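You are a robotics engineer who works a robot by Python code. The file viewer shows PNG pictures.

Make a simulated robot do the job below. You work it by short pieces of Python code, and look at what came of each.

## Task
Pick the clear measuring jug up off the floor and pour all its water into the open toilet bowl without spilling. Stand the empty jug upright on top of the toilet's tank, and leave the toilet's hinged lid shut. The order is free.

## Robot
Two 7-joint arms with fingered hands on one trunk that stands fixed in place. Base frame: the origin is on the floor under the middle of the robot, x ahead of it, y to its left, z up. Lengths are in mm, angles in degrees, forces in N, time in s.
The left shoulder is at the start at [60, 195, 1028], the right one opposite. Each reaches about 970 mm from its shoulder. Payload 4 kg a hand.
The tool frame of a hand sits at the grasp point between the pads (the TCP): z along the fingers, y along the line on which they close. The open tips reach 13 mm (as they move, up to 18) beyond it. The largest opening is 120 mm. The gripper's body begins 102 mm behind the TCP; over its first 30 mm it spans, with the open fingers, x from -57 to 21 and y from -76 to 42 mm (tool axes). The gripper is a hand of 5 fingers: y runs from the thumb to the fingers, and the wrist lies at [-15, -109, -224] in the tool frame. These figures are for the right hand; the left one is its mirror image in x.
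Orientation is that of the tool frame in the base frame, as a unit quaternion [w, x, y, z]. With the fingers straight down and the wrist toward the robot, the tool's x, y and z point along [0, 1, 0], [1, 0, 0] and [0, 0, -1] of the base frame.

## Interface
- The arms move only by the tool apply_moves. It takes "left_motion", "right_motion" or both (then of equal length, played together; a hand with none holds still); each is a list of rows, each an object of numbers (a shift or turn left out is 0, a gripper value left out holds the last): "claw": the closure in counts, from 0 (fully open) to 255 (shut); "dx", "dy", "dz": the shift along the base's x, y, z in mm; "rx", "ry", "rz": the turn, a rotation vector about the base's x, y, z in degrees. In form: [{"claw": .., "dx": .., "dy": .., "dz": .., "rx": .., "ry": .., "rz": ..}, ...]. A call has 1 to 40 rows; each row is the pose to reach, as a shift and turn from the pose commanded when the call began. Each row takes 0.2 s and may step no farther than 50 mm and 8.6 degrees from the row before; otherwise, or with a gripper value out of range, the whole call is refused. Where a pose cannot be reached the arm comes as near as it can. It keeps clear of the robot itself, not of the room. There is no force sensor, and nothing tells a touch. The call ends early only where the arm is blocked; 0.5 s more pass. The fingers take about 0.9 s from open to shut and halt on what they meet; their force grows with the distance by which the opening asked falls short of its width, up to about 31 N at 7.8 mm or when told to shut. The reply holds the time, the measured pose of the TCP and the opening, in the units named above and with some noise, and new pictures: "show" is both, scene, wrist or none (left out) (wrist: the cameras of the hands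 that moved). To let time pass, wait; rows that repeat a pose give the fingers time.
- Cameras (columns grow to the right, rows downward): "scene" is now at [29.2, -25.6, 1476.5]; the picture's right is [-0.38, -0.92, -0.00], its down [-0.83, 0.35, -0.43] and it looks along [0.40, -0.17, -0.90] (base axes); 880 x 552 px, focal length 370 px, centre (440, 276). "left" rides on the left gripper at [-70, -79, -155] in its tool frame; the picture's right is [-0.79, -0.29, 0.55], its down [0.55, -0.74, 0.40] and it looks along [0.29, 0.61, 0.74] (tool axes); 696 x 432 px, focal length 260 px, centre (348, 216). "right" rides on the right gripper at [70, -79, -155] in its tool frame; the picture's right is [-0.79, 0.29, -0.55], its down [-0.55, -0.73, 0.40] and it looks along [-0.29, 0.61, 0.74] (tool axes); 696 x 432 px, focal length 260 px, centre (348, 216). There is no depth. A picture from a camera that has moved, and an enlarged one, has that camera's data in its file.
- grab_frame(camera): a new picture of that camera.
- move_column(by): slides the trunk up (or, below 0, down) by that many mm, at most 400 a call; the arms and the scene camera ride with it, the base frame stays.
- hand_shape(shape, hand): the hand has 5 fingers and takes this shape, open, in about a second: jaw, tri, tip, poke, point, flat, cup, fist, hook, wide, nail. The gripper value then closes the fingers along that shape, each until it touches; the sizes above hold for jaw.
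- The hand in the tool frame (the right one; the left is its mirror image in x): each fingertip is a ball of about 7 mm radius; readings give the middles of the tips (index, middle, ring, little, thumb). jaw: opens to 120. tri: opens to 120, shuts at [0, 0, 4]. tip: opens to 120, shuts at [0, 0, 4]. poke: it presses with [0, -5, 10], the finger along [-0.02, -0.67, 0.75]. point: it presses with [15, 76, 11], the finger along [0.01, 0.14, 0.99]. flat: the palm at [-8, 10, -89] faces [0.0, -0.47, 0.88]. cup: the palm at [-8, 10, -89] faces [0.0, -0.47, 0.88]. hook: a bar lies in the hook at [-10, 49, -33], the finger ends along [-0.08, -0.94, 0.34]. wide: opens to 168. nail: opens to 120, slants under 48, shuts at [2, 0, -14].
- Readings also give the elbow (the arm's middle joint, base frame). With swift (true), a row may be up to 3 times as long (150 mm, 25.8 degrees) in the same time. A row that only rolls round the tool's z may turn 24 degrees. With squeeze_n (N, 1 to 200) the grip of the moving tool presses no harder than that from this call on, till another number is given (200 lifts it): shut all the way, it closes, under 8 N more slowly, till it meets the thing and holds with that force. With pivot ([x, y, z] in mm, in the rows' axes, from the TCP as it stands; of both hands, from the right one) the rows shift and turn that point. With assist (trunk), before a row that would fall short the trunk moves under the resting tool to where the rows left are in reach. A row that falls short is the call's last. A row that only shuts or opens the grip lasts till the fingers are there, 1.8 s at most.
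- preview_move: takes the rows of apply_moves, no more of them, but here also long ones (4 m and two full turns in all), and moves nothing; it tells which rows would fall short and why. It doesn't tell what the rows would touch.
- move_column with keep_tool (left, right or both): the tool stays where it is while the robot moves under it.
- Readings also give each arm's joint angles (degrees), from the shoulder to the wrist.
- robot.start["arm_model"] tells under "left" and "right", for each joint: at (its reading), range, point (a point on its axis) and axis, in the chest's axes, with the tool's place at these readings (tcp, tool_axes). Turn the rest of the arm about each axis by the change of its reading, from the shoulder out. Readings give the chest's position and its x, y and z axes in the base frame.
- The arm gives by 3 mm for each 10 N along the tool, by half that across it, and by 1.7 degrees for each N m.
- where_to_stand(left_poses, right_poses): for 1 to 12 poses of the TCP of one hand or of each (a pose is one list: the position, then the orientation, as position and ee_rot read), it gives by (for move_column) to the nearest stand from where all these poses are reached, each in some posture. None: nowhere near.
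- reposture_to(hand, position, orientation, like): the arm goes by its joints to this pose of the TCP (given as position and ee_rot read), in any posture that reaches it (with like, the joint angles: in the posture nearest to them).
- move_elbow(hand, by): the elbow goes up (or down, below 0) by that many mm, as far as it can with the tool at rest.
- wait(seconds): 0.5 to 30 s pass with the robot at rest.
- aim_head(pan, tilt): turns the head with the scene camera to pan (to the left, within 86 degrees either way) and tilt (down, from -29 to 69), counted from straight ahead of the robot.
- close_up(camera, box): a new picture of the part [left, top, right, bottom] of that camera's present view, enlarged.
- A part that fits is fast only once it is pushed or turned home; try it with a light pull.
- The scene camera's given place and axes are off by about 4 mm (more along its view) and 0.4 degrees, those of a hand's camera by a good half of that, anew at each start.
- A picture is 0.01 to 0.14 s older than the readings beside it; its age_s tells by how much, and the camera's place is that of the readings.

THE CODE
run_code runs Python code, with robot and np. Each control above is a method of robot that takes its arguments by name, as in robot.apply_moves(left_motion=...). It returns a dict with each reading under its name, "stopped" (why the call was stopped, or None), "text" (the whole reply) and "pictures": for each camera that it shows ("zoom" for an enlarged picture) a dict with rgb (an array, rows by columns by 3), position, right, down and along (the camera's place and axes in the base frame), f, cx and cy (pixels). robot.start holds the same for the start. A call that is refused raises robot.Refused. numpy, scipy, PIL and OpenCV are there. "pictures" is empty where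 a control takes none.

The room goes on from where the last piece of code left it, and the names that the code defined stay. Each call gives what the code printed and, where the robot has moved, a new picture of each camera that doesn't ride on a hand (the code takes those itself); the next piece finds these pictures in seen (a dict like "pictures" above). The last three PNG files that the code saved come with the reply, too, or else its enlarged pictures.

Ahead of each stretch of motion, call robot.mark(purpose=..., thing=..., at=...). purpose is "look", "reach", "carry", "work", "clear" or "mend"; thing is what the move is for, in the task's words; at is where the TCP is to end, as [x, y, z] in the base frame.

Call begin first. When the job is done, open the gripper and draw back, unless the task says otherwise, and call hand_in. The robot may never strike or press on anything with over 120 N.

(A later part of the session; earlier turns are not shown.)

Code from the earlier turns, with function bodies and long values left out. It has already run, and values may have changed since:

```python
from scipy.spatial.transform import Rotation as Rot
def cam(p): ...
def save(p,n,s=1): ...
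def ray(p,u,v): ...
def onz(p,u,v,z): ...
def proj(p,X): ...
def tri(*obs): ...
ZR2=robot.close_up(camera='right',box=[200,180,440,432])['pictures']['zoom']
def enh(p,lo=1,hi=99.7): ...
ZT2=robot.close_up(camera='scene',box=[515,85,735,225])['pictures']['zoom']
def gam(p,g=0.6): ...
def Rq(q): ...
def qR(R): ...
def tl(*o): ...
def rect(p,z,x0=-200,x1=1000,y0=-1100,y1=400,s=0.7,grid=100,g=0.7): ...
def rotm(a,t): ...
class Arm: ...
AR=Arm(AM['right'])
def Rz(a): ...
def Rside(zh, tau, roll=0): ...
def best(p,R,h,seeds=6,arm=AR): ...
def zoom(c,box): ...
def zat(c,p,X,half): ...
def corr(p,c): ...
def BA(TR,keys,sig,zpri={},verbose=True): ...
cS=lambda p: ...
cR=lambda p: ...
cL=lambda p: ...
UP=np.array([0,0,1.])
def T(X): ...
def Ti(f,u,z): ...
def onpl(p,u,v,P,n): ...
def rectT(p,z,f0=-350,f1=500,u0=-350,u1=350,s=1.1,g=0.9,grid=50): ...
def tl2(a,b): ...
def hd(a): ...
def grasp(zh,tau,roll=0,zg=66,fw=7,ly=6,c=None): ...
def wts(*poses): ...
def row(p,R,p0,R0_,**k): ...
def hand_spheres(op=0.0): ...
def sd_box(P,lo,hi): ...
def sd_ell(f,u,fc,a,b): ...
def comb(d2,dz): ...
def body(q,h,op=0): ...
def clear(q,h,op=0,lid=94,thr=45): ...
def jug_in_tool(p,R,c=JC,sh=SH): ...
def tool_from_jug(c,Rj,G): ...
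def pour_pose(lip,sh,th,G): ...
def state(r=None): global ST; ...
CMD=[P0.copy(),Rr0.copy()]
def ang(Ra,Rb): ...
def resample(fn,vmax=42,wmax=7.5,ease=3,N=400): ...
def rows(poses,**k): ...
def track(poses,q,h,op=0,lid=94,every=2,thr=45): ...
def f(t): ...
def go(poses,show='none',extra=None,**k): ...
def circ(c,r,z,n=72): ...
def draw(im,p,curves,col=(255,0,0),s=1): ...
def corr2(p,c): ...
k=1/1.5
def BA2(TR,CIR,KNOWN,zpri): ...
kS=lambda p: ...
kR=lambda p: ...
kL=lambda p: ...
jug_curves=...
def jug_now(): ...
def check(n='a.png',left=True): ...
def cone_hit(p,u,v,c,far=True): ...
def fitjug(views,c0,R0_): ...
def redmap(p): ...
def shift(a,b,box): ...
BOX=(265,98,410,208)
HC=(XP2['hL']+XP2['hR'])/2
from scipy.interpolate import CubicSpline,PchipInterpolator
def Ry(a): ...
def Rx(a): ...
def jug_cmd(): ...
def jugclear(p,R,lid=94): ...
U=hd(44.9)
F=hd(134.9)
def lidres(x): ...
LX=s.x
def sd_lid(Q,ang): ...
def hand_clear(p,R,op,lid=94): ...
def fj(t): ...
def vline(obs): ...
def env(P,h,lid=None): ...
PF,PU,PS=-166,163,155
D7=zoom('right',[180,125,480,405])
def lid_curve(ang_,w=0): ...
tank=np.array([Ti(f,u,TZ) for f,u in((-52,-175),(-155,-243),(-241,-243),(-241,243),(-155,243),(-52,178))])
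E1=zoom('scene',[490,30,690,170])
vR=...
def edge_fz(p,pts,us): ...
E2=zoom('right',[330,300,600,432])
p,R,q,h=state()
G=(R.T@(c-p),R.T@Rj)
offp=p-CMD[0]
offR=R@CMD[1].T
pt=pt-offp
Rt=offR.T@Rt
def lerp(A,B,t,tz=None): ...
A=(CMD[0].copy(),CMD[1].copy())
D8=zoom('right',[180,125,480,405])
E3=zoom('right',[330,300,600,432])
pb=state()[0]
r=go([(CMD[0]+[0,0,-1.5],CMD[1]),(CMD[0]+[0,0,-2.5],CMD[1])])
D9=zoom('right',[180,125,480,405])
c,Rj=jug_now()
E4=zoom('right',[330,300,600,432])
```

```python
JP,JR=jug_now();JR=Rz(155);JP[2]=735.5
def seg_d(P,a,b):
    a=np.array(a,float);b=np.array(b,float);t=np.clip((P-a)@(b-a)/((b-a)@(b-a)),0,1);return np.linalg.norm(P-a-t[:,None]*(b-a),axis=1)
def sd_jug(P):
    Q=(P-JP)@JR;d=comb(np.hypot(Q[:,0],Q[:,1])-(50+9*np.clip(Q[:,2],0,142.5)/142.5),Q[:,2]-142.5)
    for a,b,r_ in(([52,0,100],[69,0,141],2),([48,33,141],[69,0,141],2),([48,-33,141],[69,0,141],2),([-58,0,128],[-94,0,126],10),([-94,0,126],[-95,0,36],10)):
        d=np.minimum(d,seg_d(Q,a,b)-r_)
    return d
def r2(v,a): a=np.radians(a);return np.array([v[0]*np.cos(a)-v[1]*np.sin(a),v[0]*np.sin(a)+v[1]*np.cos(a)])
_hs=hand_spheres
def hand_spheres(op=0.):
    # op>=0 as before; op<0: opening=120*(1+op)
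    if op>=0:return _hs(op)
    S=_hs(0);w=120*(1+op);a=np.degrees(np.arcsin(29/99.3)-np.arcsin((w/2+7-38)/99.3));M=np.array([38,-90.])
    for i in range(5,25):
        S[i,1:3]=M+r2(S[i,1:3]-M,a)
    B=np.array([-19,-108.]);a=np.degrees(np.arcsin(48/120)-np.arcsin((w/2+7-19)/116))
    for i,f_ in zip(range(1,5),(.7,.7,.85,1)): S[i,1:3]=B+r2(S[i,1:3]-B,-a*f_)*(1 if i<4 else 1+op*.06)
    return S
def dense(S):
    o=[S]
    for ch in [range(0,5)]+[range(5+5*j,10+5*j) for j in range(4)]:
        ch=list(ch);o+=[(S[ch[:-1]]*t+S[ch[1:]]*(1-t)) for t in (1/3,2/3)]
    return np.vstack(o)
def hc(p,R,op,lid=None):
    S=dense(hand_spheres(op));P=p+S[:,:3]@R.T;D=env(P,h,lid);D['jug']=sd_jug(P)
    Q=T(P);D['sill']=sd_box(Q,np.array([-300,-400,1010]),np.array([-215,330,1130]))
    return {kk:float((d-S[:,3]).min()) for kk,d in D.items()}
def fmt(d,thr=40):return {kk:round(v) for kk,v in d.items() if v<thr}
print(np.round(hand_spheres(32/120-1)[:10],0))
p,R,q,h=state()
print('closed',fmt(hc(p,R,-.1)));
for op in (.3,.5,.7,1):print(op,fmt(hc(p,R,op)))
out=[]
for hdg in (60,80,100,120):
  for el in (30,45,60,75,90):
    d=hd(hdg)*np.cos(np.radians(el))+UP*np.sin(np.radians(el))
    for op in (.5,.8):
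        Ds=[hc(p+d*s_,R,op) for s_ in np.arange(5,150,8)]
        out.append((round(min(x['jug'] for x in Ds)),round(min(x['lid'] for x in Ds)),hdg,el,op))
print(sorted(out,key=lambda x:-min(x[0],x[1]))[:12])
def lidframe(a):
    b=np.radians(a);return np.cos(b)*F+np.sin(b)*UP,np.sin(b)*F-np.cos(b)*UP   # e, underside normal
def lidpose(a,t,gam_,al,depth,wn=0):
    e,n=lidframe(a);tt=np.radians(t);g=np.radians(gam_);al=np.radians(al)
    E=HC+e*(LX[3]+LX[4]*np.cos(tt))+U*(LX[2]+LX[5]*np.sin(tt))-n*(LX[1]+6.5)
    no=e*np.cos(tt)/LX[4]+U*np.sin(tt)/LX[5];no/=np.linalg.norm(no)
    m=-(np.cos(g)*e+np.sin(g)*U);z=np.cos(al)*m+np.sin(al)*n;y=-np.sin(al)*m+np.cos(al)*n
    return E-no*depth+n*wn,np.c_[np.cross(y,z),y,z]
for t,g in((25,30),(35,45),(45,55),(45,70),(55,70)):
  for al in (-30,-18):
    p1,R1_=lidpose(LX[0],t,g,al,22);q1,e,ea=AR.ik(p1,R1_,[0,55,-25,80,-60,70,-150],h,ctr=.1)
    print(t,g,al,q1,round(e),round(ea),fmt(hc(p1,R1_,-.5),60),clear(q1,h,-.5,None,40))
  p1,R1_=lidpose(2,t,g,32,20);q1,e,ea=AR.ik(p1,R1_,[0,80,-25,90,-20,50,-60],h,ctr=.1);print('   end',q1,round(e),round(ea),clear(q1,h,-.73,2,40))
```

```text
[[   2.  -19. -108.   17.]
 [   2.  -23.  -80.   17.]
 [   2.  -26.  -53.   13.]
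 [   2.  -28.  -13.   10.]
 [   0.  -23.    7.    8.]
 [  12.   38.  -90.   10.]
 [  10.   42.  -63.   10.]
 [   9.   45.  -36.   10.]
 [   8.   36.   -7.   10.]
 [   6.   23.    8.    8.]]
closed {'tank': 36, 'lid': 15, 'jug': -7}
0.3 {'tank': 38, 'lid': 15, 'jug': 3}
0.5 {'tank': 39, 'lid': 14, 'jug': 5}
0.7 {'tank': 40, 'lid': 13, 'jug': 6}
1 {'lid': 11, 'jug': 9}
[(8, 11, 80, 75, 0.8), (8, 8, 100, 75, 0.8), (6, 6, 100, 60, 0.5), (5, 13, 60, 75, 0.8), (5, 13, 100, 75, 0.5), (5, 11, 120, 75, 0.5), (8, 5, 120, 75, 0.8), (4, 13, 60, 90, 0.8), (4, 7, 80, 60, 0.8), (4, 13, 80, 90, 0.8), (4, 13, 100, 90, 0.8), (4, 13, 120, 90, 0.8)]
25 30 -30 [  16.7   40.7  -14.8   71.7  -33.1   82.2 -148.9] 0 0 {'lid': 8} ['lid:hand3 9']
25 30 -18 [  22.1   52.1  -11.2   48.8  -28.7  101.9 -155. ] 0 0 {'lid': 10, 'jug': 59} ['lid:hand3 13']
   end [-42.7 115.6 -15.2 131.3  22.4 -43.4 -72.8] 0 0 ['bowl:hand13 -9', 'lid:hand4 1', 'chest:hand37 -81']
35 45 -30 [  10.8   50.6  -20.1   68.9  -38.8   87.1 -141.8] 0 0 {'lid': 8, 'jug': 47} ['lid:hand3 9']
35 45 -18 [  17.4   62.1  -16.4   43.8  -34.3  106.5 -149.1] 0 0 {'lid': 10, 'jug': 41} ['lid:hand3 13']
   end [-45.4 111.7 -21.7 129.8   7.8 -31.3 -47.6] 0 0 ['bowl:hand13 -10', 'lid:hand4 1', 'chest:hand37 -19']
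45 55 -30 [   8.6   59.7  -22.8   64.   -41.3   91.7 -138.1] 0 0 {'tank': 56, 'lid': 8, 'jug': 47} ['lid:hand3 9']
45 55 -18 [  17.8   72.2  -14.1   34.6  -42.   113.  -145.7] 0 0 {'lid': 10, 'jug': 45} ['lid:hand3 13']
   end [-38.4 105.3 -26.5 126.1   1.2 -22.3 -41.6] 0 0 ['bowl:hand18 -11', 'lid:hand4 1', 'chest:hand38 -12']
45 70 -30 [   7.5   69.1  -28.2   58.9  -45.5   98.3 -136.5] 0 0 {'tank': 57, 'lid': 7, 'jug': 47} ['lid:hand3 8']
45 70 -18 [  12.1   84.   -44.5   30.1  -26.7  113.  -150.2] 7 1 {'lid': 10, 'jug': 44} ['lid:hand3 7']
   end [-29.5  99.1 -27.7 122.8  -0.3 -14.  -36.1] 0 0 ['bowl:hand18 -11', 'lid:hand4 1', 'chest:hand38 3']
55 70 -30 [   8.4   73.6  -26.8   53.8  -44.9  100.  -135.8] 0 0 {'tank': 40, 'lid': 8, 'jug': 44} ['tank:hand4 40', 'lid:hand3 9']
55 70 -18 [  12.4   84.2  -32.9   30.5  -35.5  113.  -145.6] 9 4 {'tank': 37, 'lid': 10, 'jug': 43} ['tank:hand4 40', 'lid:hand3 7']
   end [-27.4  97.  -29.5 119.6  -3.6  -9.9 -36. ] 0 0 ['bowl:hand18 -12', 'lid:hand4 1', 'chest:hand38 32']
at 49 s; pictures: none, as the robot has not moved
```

```python
from scipy.spatial.transform import RotationSpline
p,R,q,h=state();offp=np.array([-1.5,2.2,0.6])
TT=50
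def cage(al,slack):
    # opening and normal offset that leave 'slack' round a 14 mm lid at tool pitch al
    a=np.radians(al)
    for w in np.arange(15,100,.5):
        S=dense(hand_spheres(w/120-1));n=S[:,1]*np.cos(a)+S[:,2]*np.sin(a);m=S[:,2]*np.cos(a)-S[:,1]*np.sin(a)
        ins=(m>-30)&(S[:,0]>-35)&(S[:,2]>-60);th=ins&(S[:,1]<0);fi=ins&(S[:,1]>0)
        lo=(n+S[:,3])[th].max();hi=(n-S[:,3])[fi].min()
        if hi-lo>=14+slack:return w,-(lo+hi)/2
for al in (-28,-15,0,15,30):print(al,cage(al,4),cage(al,26))
pL,RL=lidpose(LX[0],TT,56,-28,30,cage(-28,26)[1])
e,n=lidframe(LX[0]);mout=np.cos(np.radians(52))*e+np.sin(np.radians(52))*U
pPre=pL+mout*72
d=hd(80)*np.cos(np.radians(73))+UP*np.sin(np.radians(73))
pS,RS=CMD[0]+offp,CMD[1]
print(T(pS),T(pPre),ang(RS,RL))
PW=np.array([pS,pS+d*50,pS+d*100,Ti(-105,205,958),Ti(-50,200,925),pPre])
sW=np.r_[0,np.cumsum(np.linalg.norm(np.diff(PW,axis=0),axis=1))];sW/=sW[-1];print(sW.round(2).tolist())
spl=CubicSpline(sW,PW,bc_type='natural');fr=PchipInterpolator(sW,[0,0,0.02,.3,.78,1])
opf=PchipInterpolator(sW,[.8,.8,.8,.45,-.1,-.42])
ftr=lambda t:(spl(t),lerp((pS,RS),(pL,RL),float(fr(t)))[1],float(opf(t)))
tr=resample(ftr,vmax=26,wmax=7.5,ease=3);print(len(tr))
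qq=q.copy()
for p_,R_,o in tr:
    qq,e_,ea=AR.ik(p_,R_,qq,h,ctr=.03);print(T(p_),round(o,2),qq,round(e_),fmt(hc(p_,R_,o),45))
```

```text
-28 (np.float64(34.5), np.float64(-0.3213908163729382)) (np.float64(60.0), np.float64(-0.14060990602791357))
-15 (np.float64(23.0), np.float64(1.1673923726599007)) (np.float64(51.0), np.float64(-0.8199514512172588))
0 (np.float64(20.0), np.float64(0.020723305019314964)) (np.float64(43.5), np.float64(-0.6782061955893592))
15 (np.float64(21.0), np.float64(-1.699553393948463)) (np.float64(44.0), np.float64(-2.084159010137581))
30 (np.float64(25.0), np.float64(-3.376234189487045)) (np.float64(51.0), np.float64(-3.6074335212093676))
[-161.1  165.9  818.2] [-31.7 162.8 835.4] 52.57129454255654
[0.0, 0.15, 0.31, 0.5, 0.7, 1.0]
17
[-159.9  167.4  824.2] 0.8 [   3.    69.2  -38.1   72.6  -79.7   69.  -135.6] 0 {'tank': 43, 'lid': 12, 'jug': 9}
[-157.5  170.5  836.4] 0.8 [   1.9   67.8  -38.4   73.8  -79.6   69.2 -136.1] 0 {'lid': 10, 'jug': 12}
[-154.3  175.1  854.7] 0.8 [   0.4   65.9  -38.7   75.2  -79.4   69.6 -137. ] 0 {'lid': 10, 'jug': 13}
[-151.2  181.   879.3] 0.8 [  -1.4   63.5  -39.    76.4  -79.1   70.3 -138.8] 0 {'lid': 16, 'jug': 10}
[-147.2  187.1  903.7] 0.8 [  -3.    61.3  -39.1   76.8  -78.2   71.5 -141. ] 0 {'lid': 31, 'jug': 11}
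[-138.7  193.6  926.8] 0.77 [  -4.7   59.2  -38.6   76.7  -76.2   73.7 -143.5] 0 {'jug': 21}
[-124.6  200.1  946.9] 0.63 [  -5.3   58.2  -36.4   72.5  -70.6   79.3 -147.7] 0 {'jug': 40}
[-105.7  204.9  957.9] 0.46 [  -5.2   58.4  -33.7   66.9  -64.3   86.2 -150.7] 0 {}
[-88.2 206.1 956. ] 0.29 [  -4.1   59.6  -31.3   61.1  -58.7   92.6 -151.9] 0 {}
[-73.6 205.3 948.3] 0.14 [  -2.1   61.7  -28.9   54.2  -53.7   98.7 -152.3] 0 {}
[-58.7 202.7 935.5] -0.02 [   0.2   63.8  -26.5   47.7  -49.1  104.3 -151.6] 0 {}
[-44.  197.1 915.6] -0.15 [   1.3   64.3  -25.    47.   -45.2  106.4 -148.6] 0 {}
[-35.1 188.9 893.2] -0.27 [   2.8   64.9  -23.9   46.7  -42.2  107.  -146. ] 0 {'jug': 36}
[-31.6 179.  870.1] -0.36 [   4.8   66.   -22.8   45.8  -40.1  106.9 -144.2] 0 {'lid': 43, 'jug': 29}
[-31.2 171.  852.7] -0.4 [   6.2   66.7  -22.2   45.6  -39.2  106.1 -143.2] 0 {'lid': 31, 'jug': 30}
[-31.5 165.5 841.2] -0.42 [   6.9   67.1  -21.9   46.1  -38.9  105.2 -142.5] 0 {'lid': 23, 'jug': 30}
[-31.7 162.8 835.4] -0.42 [   7.3   67.2  -21.8   46.6  -39.   104.5 -142.1] 0 {'lid': 20, 'jug': 29}
at 49 s; pictures: none, as the robot has not moved
```

```python
A0=LX[0];A1_=3.2
alf=PchipInterpolator([A1_,25,60,A0],[30,20,-6,-28]);gf=PchipInterpolator([A1_,25,60,A0],[92,84,68,56]);dpf=PchipInterpolator([A1_,30,60,A0],[22,27,30,30])
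CG={al:cage(al,5) for al in range(-30,36,5)};ks=sorted(CG)
def arcpose(a):
    al=float(alf(a));w=np.interp(al,ks,[CG[x][0] for x in ks]);wn=np.interp(al,ks,[CG[x][1] for x in ks])
    return lidpose(a,TT,float(gf(a)),al,float(dpf(a)),wn)+(w,a)
arc=resample(lambda t:arcpose(A0+(A1_-A0)*t),vmax=28,wmax=6,ease=4);print(len(arc))
for p_,R_,w,a in arc[::2]+arc[-1:]:
    qq,e_,ea=AR.ik(p_,R_,qq,h,ctr=.03);print(round(a),T(p_),round(w),qq,round(e_),fmt(hc(p_,R_,w/120-1,a),45),[x for x in clear(qq,h,w/120-1,a,60) if 'chest' in x])
pv=robot.preview_move(right_motion=rows([(x[0]-offp,x[1]) for x in tr[::2]+tr[-1:]+[(pL,RL)]+arc[1::2]+arc[-1:]]));print(pv['text'])
```

```text
26
92 [-24.1 106.  791.5] 35 [   8.7   63.4  -24.3   60.8  -38.8   93.4 -137.6] 0 {'lid': -4} []
88 [  3.2 106.  792.3] 32 [   5.4   60.5  -25.7   69.3  -37.6   90.9 -130.6] 0 {'lid': -4} []
81 [ 52.2 106.  788.7] 28 [   0.2   57.4  -27.8   81.   -35.1   87.2 -118.9] 0 {'lid': -4} []
73 [105.6 106.  777.4] 24 [  -4.4   56.1  -29.4   90.5  -31.6   83.3 -106.7] 0 {'lid': -2} []
65 [156.9 106.  758.7] 22 [ -7.9  56.3 -30.2  97.7 -27.4  78.8 -95.3] 0 {'lid': 0} []
56 [205.  106.1 732.9] 21 [-10.3  57.6 -30.4 103.  -22.7  73.2 -84.7] 0 {'lid': 2} []
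48 [249.2 106.6 700.8] 21 [-11.5  59.6 -30.  106.8 -17.8  66.3 -75.1] 0 {'lid': 2} []
40 [288.5 107.4 663. ] 22 [-12.1  61.9 -29.6 110.1 -13.   57.6 -66.7] 0 {'lid': 2} []
32 [322.2 108.3 620. ] 22 [-12.5  65.1 -29.1 113.2  -8.7  46.7 -59.1] 0 {'lid': 2} []
24 [349.4 109.3 572.7] 23 [-13.2  69.8 -28.8 115.6  -4.9  34.3 -52.2] 0 {'lid': 2} []
15 [369.8 110.5 522.1] 24 [-14.3  76.3 -28.5 116.6  -1.1  21.4 -45.8] 0 {'lid': 2} []
8 [382.1 111.7 474.5] 25 [-15.6  83.8 -28.4 115.7   2.9  10.5 -40.3] 0 {'bowl': 28, 'lid': 2} []
4 [386.3 112.5 447.5] 26 [-16.5  88.5 -28.4 114.3   5.4   5.1 -37.3] 0 {'bowl': 5, 'lid': 2} []
3 [386.9 112.6 442.1] 26 [-16.7  89.5 -28.4 114.    5.9   4.1 -36.7] 0 {'bowl': 0, 'lid': 2} []
every row is in reach
right fingertips at the last pose, as now bent (base frame): [[250.0, -290.0, 386.0], [260.0, -302.0, 386.0], [275.0, -312.0, 388.0], [293.0, -316.0, 398.0], [213.0, -339.0, 490.0]]
at 49 s; pictures: scene
```

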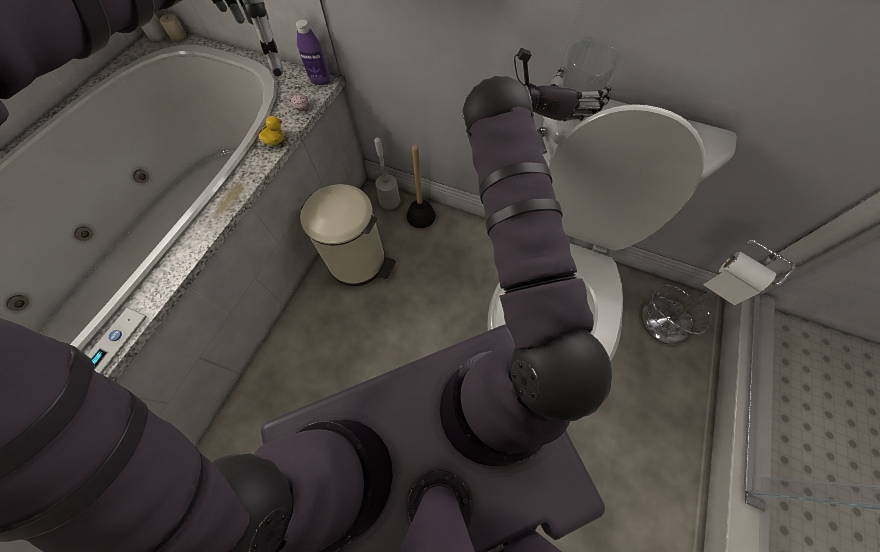

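```python
robot.mark(purpose='clear',thing='empty jug',at=[float(a) for a in pS+d*100])
r=go([(CMD[0]+[0,0,1],CMD[1])],extra=[{'claw':16}]);print(r['right_fingertips'])
D10=zoom('right',[180,125,480,405]);print(shift(D9,D10,BOX))
save(draw(enh(D10),kR(D10),jug_curves(JP,JR),s=1.5),'a.png');save(enh(zoom('scene',[520,25,680,145])),'c.png')
```

```text
t 49.3 p [ 660.  -664.9  819.5] err [-1.7  2.6  0.9] 0.6 q [   3.    68.9  -37.9   73.3  -79.7   69.  -135.3] h -51.1 w 125.1
[[6.3, 72.2, 2.6], [-11.3, 71.2, 3.3], [-28.1, 69.5, -1.6], [-43.0, 65.8, -17.4], [-0.4, -65.9, 2.0]]
(-3.54, 0.45, 0.95)
at 49 s; pictures: scene, a.png, c.png
```

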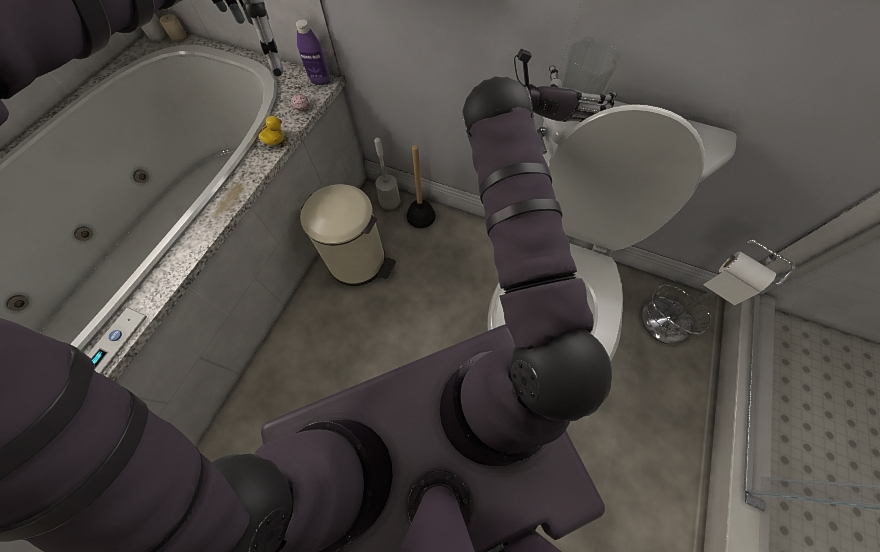

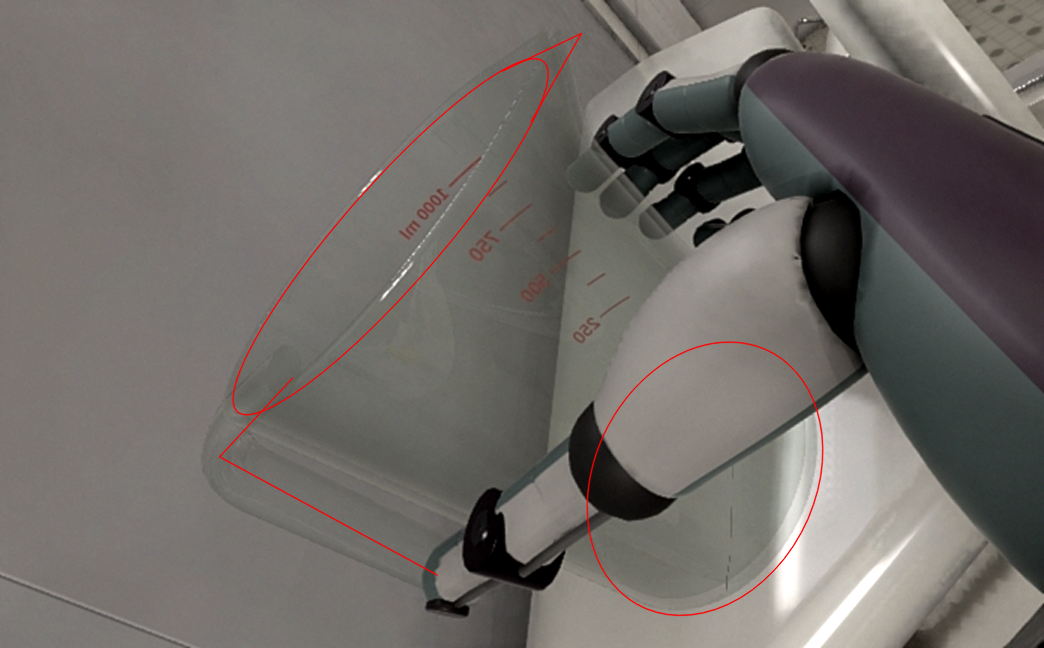

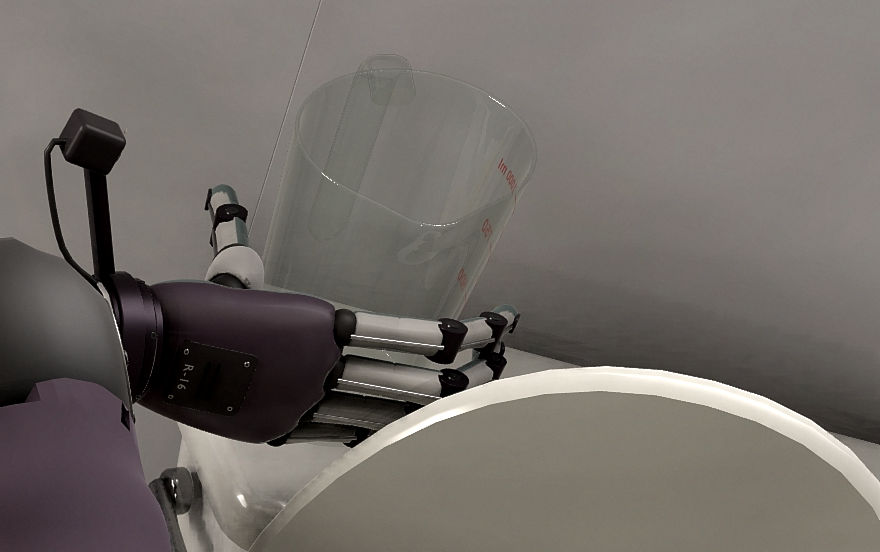

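```python
D11=zoom('right',[180,125,480,405]);print(shift(D10,D11,BOX),shift(D9,D11,BOX))
save(draw(enh(D11),kR(D11),jug_curves(JP,JR),s=1.5),'a.png')
```

```text
(-0.5, 1.39, 0.97) (-4.0, 1.38, 0.94)
at 49 s; pictures: a.png
```

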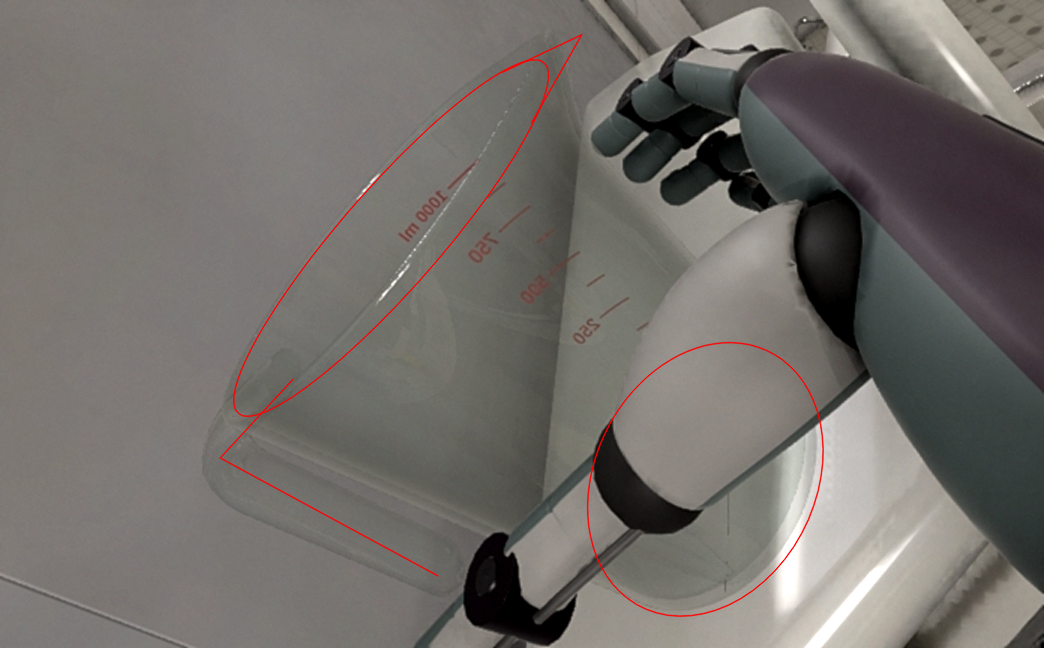

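```python
def claw_op(o): w=120+48*o if o>=0 else 120*(1+o); return int(round(255*(1-w/168)))
robot.mark(purpose='reach',thing="toilet's hinged lid",at=[float(a) for a in pL])
r=go([(x[0]-offp,x[1]) for x in tr],extra=[{'claw':claw_op(x[2])} for x in tr]);print(r['right_fingertips'])
R9=robot.grab_frame(camera='right')['pictures']['right'];p,R,q,h=state()
def hand_curves(p,R,op):
    S=hand_spheres(op);P=p+S[:,:3]@R.T;return [P[0:5]]+[P[5+5*j:10+5*j] for j in range(4)]
op=r['right_grip_width']/120-1
save(draw(enh(R9),kR(R9),jug_curves(JP,JR)+[tank,lid_curve(LX[0]),lid_curve(LX[0],14)]+hand_curves(p,R,op),s=1.5),'a.png')
E5=zoom('scene',[500,20,700,170]);save(draw(enh(E5),kS(E5),jug_curves(JP,JR)[:2]+[lid_curve(LX[0])]+hand_curves(p,R,op)),'c.png')
```

```text
t 53.5 p [ 567.2 -576.   836.1] err [-1.   2.   1.3] 0.4 q [   6.5   65.9  -22.1   48.9  -38.8  103.8 -141.8] h -51.1 w 70.5
[[5.8, 41.5, 5.0], [-12.3, 42.0, 4.3], [-26.9, 43.6, -0.2], [-42.8, 44.6, -15.4], [0.3, -42.7, 4.0]]
at 53 s; pictures: scene, a.png, c.png
```

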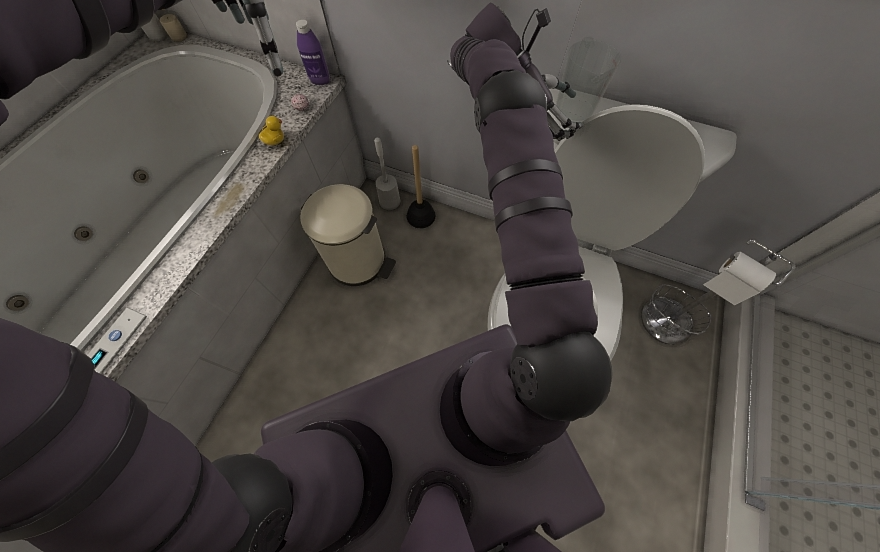

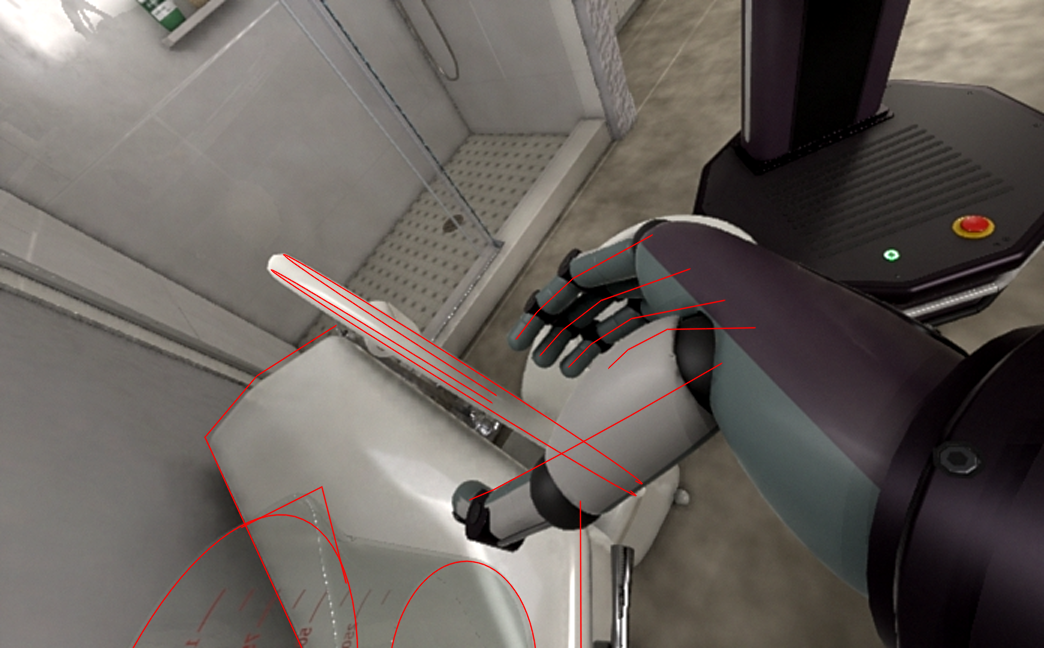

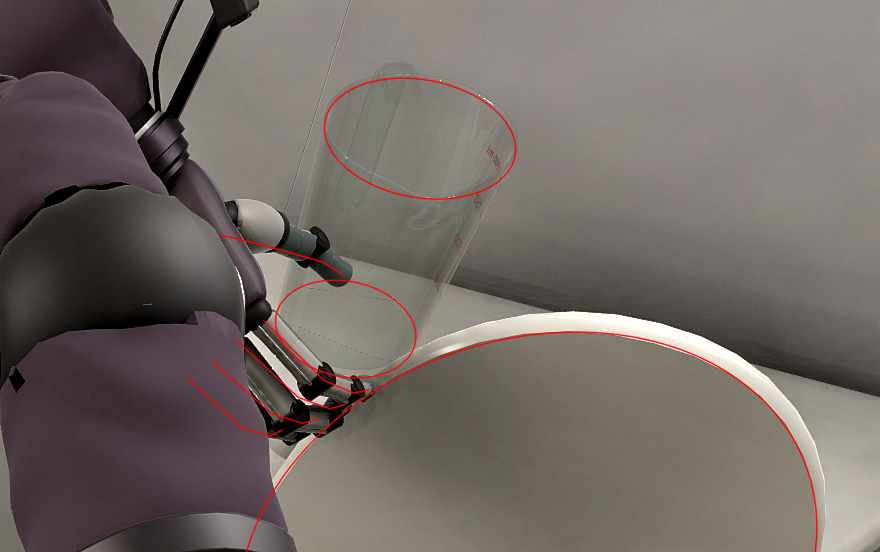

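```python
def tl3(a,b):
    X,e_=tri((kS(a[0]),)+a[1:],(kR(b[0]),)+b[1:]); return R.T@(X-p),e_
print('MCP',tl3((E5,280,228),(R9,565*k,492*k)),'IP',tl3((E5,318,243),(R9,495*k,525*k)),'tip',tl3((E5,338,271),(R9,470*k,497*k)))
print('PIP',tl3((E5,324,378),(R9,577*k,272*k)),'DIP',tl3((E5,356,390),(R9,540*k,305*k)))
E6=zoom('right',[160,150,420,330]);save(draw(enh(E6),kR(E6),[lid_curve(LX[0]),lid_curve(LX[0],14)],s=1.5),'a.png')
```

```text
MCP (array([  2.8, -44.9, -57.3]), [2.0, 2.0]) IP (array([  0.6, -52.7, -19. ]), [1.9, 1.9]) tip (array([  1.3, -42.4,   1.5]), [0.8, 0.8])
PIP (array([ 10.4,  56.6, -40.9]), [1.0, 1.0]) DIP (array([  9.7,  53.4, -11.1]), [1.3, 1.3])
at 53 s; pictures: a.png
```

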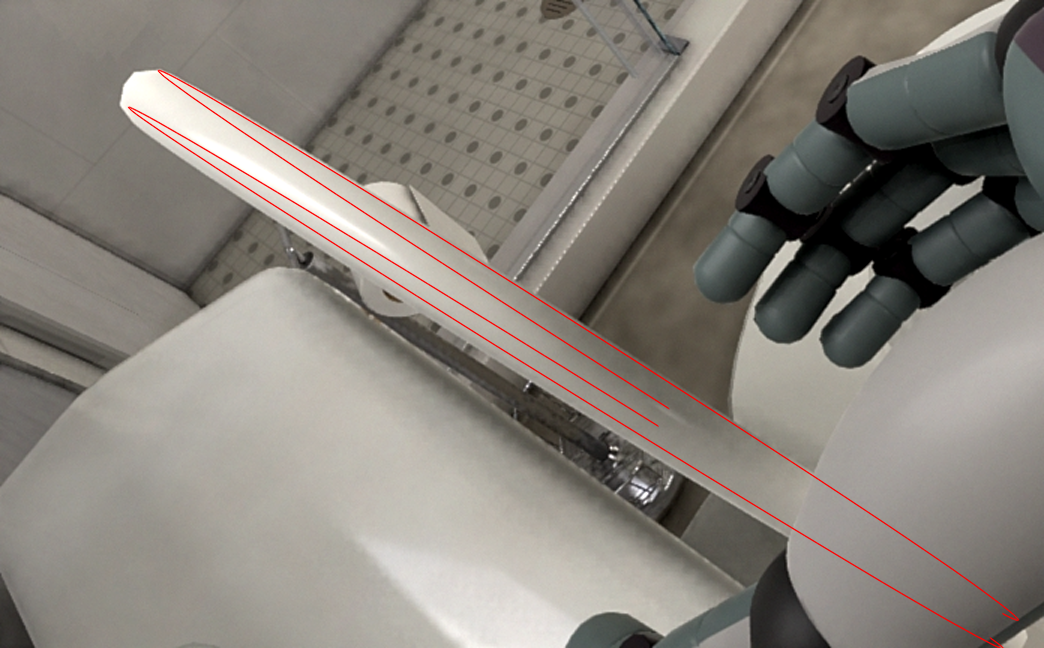

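```python
_hs2=hand_spheres
def hand_spheres(op=0.):
    S=_hs2(op)
    if op>=0:return S
    w=120*(1+op);f_=min(1,-op/.4)
    M=np.array([-40-4*f_,-57.]);tip=np.array([-(w/2+7),3.5]);dv=tip-M;L=min(np.linalg.norm(dv),62.4);a=(38.5**2-24**2+L*L)/(2*L);hh=np.sqrt(max(38.5**2-a*a,0));u_=dv/np.linalg.norm(dv)
    S[1,1:3]=[-32,-82];S[2,1:3]=M;S[3,1:3]=M+u_*a+np.array([-u_[1],u_[0]])*hh;S[4,1:3]=tip
    for j in range(4):
        S[7+5*j:10+5*j,2]-=3.5*f_;S[8+5*j,3]=9;S[9+5*j,3]=7.5
    return S
TH=17
def sd_lid(Q,ang):
    a=np.radians(ang); f=Q[:,0];z=Q[:,2]-HC[2]
    e=f*np.cos(a)+z*np.sin(a); w=-f*np.sin(a)+z*np.cos(a)-LX[1]
    d2=np.where(e>LX[3],sd_ell(e,Q[:,1]-LX[2],LX[3],LX[4]+3,LX[5]+3),np.maximum(sd_ell(e,Q[:,1]-LX[2],LX[3],LX[6],LX[5]+3),-e))
    return comb(d2,np.abs(w-TH/2)-TH/2)
def sides(p,R,w,a):
    S=dense(hand_spheres(w/120-1));d=sd_lid(T(p+S[:,:3]@R.T),a)-S[:,3];return d[S[:,1]<0].min(),d[S[:,1]>0].min()
def solve_cage(a,slack):
    args=(a,TT,float(gf(a)),float(alf(a)),float(dpf(a)));x=np.array([36.,0])
    for it in range(8):
        th,fi=sides(*lidpose(*args,x[1]),x[0],a);x+=[(slack-th-fi),-(fi-th)/2]
    return x
dpf=PchipInterpolator([A1_,30,60,A0],[22,28,31,33])
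AS=[A1_,8,15,25,40,55,70,80,87,A0];CGS=np.array([solve_cage(a,5) for a in AS]);print(CGS.T)
def arcpose(a):
    return lidpose(a,TT,float(gf(a)),float(alf(a)),float(dpf(a)),np.interp(a,AS,CGS[:,1]))+(np.interp(a,AS,CGS[:,0]),a)
pL,RL,w0,_=arcpose(A0);pa=CMD[0]+offp
app=[(pa+(pL-pa)*t,RL,w,A0) for t,w in ((.12,68),(.38,66),(.68,62),(.9,55),(1,w0+6))]
AE=7.0
arc=resample(lambda t:arcpose(A0+(AE-A0)*t),vmax=27,wmax=6,ease=4);seq=app+arc;print(len(seq))
for x in seq[:8]+seq[8::3]+seq[-1:]:print(round(x[3],1),T(x[0]),round(x[2]),np.round(sides(*x),1),fmt(hc(x[0],x[1],x[2]/120-1,x[3]),35))
print(robot.preview_move(right_motion=rows([(x[0]-offp,x[1]) for x in seq]))['text'])
```

```text
[[31.1 28.7 27.1 25.7 24.  23.6 24.6 26.1 29.9 34.5]
 [-3.2 -3.8 -3.9 -3.6 -2.9 -2.1 -1.4 -1.  -1.7 -2.6]]
31
93.1 [-31.7 155.7 829.9] 68 [45.7 19.6] {'lid': 20, 'jug': 31}
93.1 [-31.7 140.3 817.9] 66 [29.9 17.5] {'lid': 18, 'jug': 32}
93.1 [-31.7 122.5 804.1] 62 [18.6 15. ] {'lid': 15, 'jug': 34}
93.1 [-31.7 109.5 793.9] 55 [13.4 11.4] {'lid': 11}
93.1 [-31.7 103.6 789.3] 40 [3.9 5. ] {'lid': 4}
92.3 [-26.5 103.6 789.7] 34 [2.5 2.5] {'lid': 3}
90.8 [-16.  103.6 790.4] 33 [2.5 2.5] {'lid': 3}
88.5 [ -0.3 103.7 790.7] 31 [2.5 2.5] {'lid': 3}
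85.4 [ 20.7 103.8 790.3] 29 [2.7 2.5] {'lid': 3}
73.7 [ 98.2 104.4 778.4] 25 [2.5 2.5] {'lid': 3}
61.8 [171.7 105.1 751. ] 24 [2.6 2.6] {'lid': 3}
50.0 [238.2 105.9 709.4] 24 [2.6 2.6] {'lid': 3}
38.2 [294.8 106.8 655.1] 24 [2.5 2.5] {'lid': 3}
26.4 [339.5 108.1 590.6] 26 [2.5 2.5] {'lid': 2}
14.7 [370.6 110.1 518.7] 27 [2.5 2.5] {'lid': 2}
7.8 [382.3 111.6 473. ] 29 [2.5 2.5] {'bowl': 28, 'lid': 2}
7.0 [383.2 111.8 467.9] 29 [2.5 2.5] {'bowl': 24, 'lid': 2}
every row is in reach
right fingertips at the last pose, as now bent (base frame): [[241.0, -299.0, 430.0], [254.0, -312.0, 428.0], [268.0, -320.0, 427.0], [289.0, -321.0, 431.0], [223.0, -338.0, 504.0]]
at 53 s; pictures: scene
```

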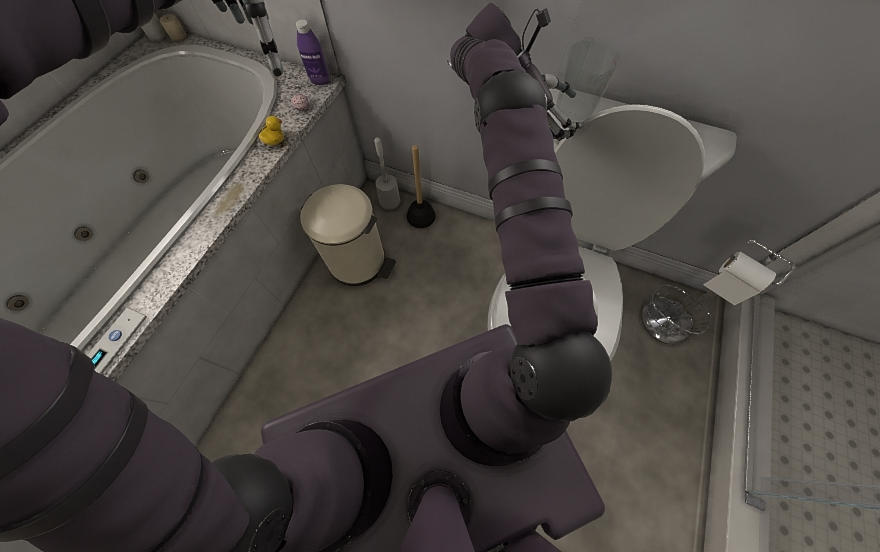

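```python
cw=lambda w:int(round(255*(1-w/168)))
robot.mark(purpose='reach',thing="toilet's hinged lid",at=[float(a) for a in pL])
r=go([(x[0]-offp,x[1]) for x in app],extra=[{'claw':cw(w)} for w in (70,70,64,54,36)],squeeze_n=16);print(r['right_fingertips'])
p,R,q,h=state();E7=zoom('right',[160,130,480,400]);op=r['right_grip_width']/120-1
save(draw(enh(E7),kR(E7),[lid_curve(LX[0]),lid_curve(LX[0],17)]+hand_curves(p,R,op),s=1.5),'a.png');print(sides(p,R,r['right_grip_width'],A0))
```

```text
t 55.1 p [ 525.2 -617.8  790.5] err [-1.   2.   1.8] 0.2 q [   9.4   63.4  -24.1   60.   -39.    93.4 -138.6] h -51.1 w 40.7
[[5.9, 24.2, 4.1], [-11.0, 25.4, 4.6], [-26.1, 26.0, 0.1], [-42.6, 29.0, -15.4], [0.1, -29.5, 2.9]]
(np.float64(4.794895061635774), np.float64(4.6958716204698305))
at 55 s; pictures: scene, a.png
```

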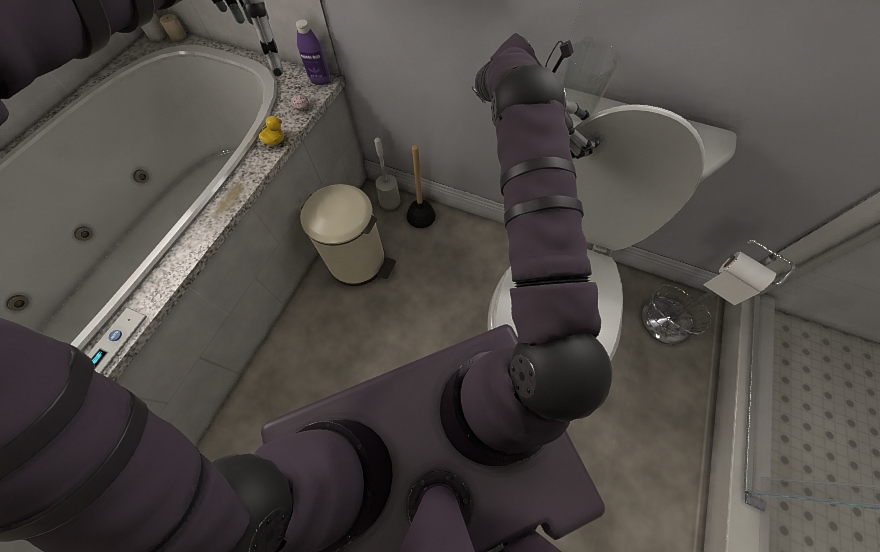

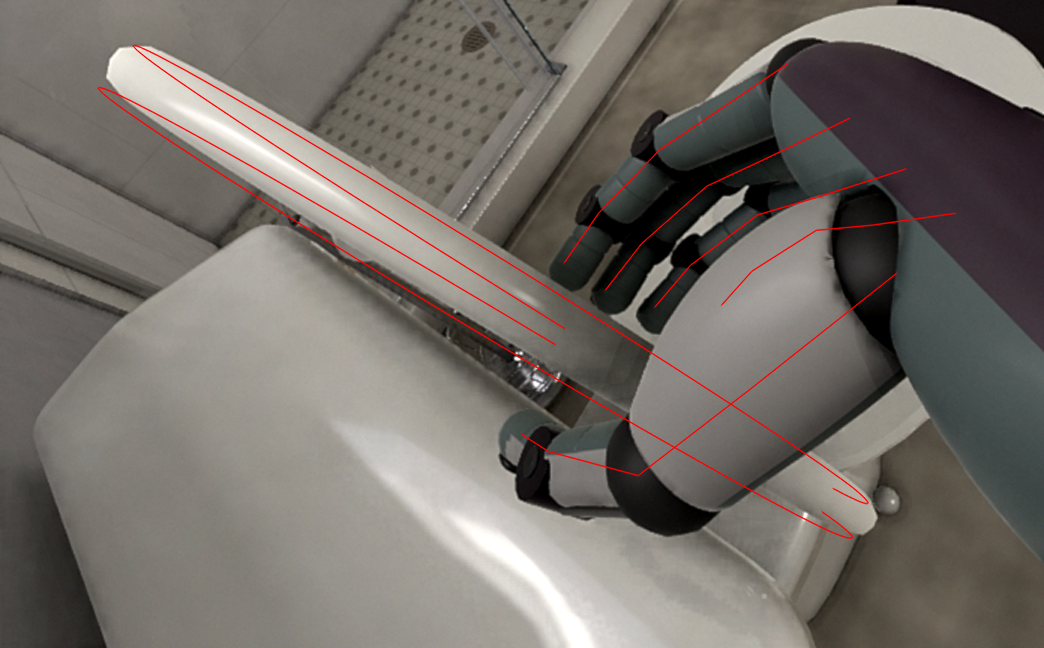

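```python
robot.mark(purpose='work',thing="toilet's hinged lid",at=[float(a) for a in arc[-1][0]])
r=go([(x[0]-offp,x[1]) for x in arc],extra=[{'claw':cw(36 if i<2 else 31 if i<4 else 26)} for i in range(len(arc))]);print(r['right_fingertips'],r['right_elbow'])
p,R,q,h=state();R10=robot.grab_frame(camera='right')['pictures']['right'];E8=zoom('right',[200,130,520,400]);op=r['right_grip_width']/120-1
seatc=np.array([Ti(255+225*np.cos(t),175*np.sin(t),403) for t in np.linspace(-2,2,80)])
save(draw(enh(E8),kR(E8),[lid_curve(AE),lid_curve(AE,15),seatc]+hand_curves(p,R,op),s=1.5),'a.png');save(enh(R10),'b.png',1.5);print(sides(p,R,r['right_grip_width'],AE))
```

```text
t 60.8 p [ 237.6 -317.2  467.7] err [-1.6  2.9  0.4] 0.4 q [-15.9  85.  -28.3 115.7   4.3   8.9 -40.4] h -49.4 w 25.5
[[6.2, 19.5, 5.6], [-10.6, 20.0, 3.3], [-28.0, 20.5, -0.5], [-42.8, 22.2, -14.8], [0.1, -20.2, 4.7]] [403.9, -117.0, 1003.1]
(np.float64(0.6565407870009743), np.float64(1.7956608695531777))
at 61 s; pictures: scene, a.png, b.png
```

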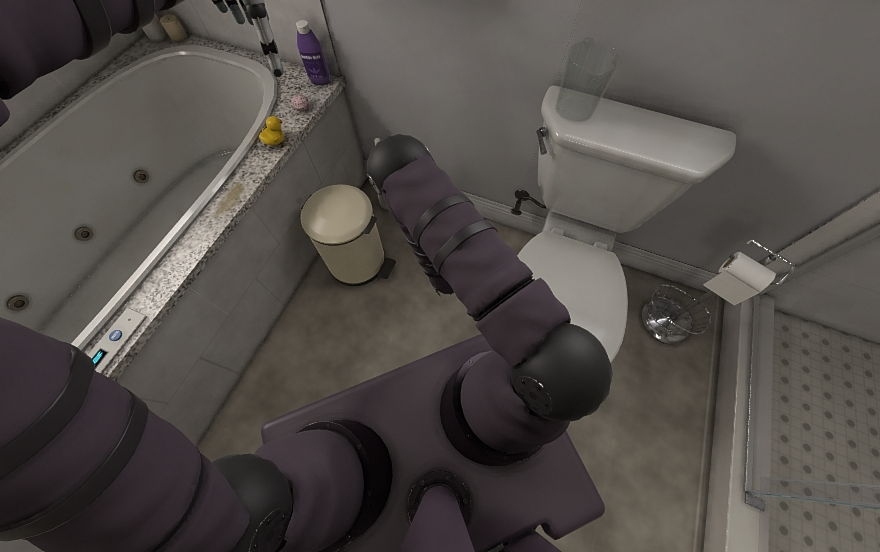

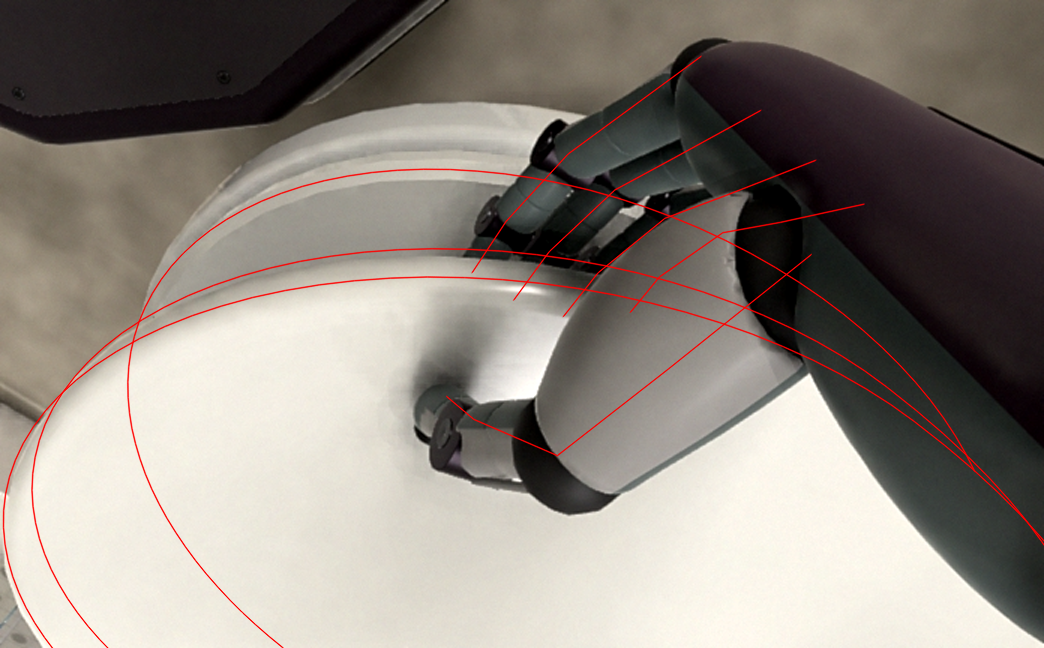

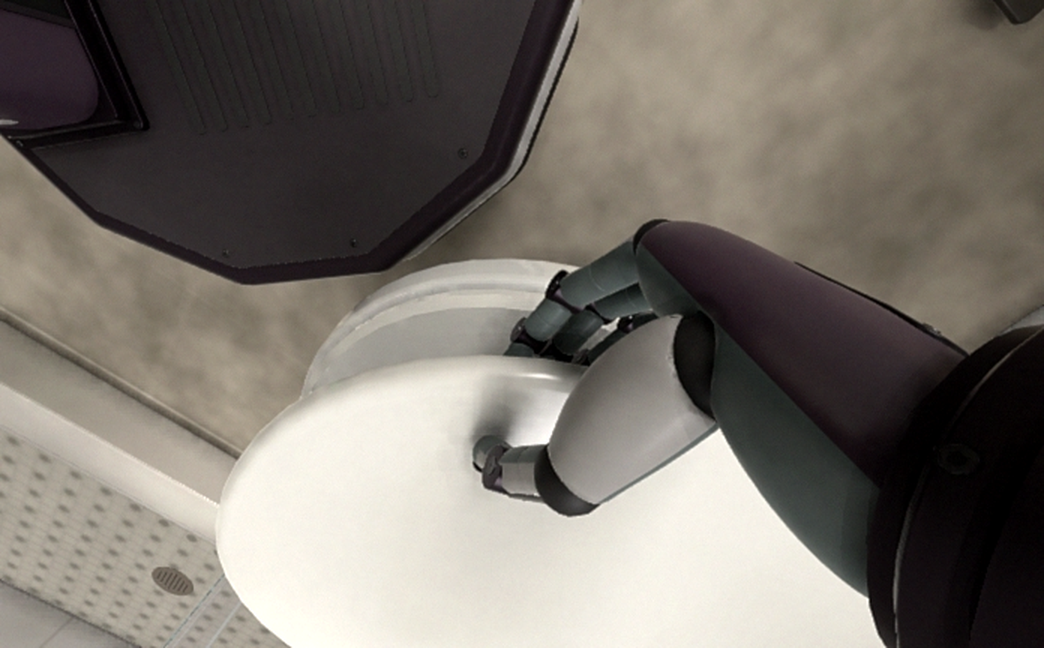

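```python
AF=3.9
pF,RF,_,_=arcpose(AF);dout=np.cos(np.radians(68))*F+np.sin(np.radians(68))*U
for s_ in (0,10,20,30,36,42):
    pp=pF+dout*s_;print(s_,np.round(sides(pp,RF,26,AF),1),np.round(sides(pp,RF,26,0),1),fmt(hc(pp,RF,26/120-1,0)))
fin=[arcpose(a)[:2] for a in (6.4,5.4,4.5)]+[(pF+dout*s_,RF) for s_ in (1,5,11,17,23,29,35,39)]
robot.mark(purpose='work',thing="toilet's hinged lid",at=[float(a) for a in fin[-1][0]])
r=go([(x[0]-offp,x[1]) for x in fin]);print(r['right_fingertips'])
p,R,q,h=state();E9=zoom('right',[200,130,520,400]);op=r['right_grip_width']/120-1
save(draw(enh(E9),kR(E9),[lid_curve(0),lid_curve(0,15),seatc],s=1.5),'a.png');save(enh(E9),'b.png',1.5)
```

```text
0 [0.4 1.1] [ 26.8 -15.9] {'bowl': 7, 'lid': -16}
10 [0.2 1.6] [ 26.8 -13.3] {'bowl': 7, 'lid': -13}
20 [-0.1  1.8] [ 26.8 -11.4] {'bowl': 7, 'lid': -11}
30 [-0.3  2.7] [26.8 -7.9] {'bowl': 9, 'lid': -8}
36 [-0.5  4.3] [26.8 -1.9] {'bowl': 11, 'lid': -2}
42 [1.1 8.2] [27.  4.] {'bowl': 13, 'lid': 4}
t 64.4 p [ 252.7 -278.6  446. ] err [-0.1  2.9 -0.1] 0.1 q [-21.4  89.4 -26.7 112.4   7.9   8.1 -34.6] h -49.4 w 26.9
[[6.2, 19.5, 5.6], [-10.6, 20.0, 3.3], [-26.3, 21.4, 0.2], [-42.6, 23.2, -15.8], [0.2, -20.2, 3.5]]
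at 64 s; pictures: scene, a.png, b.png
```

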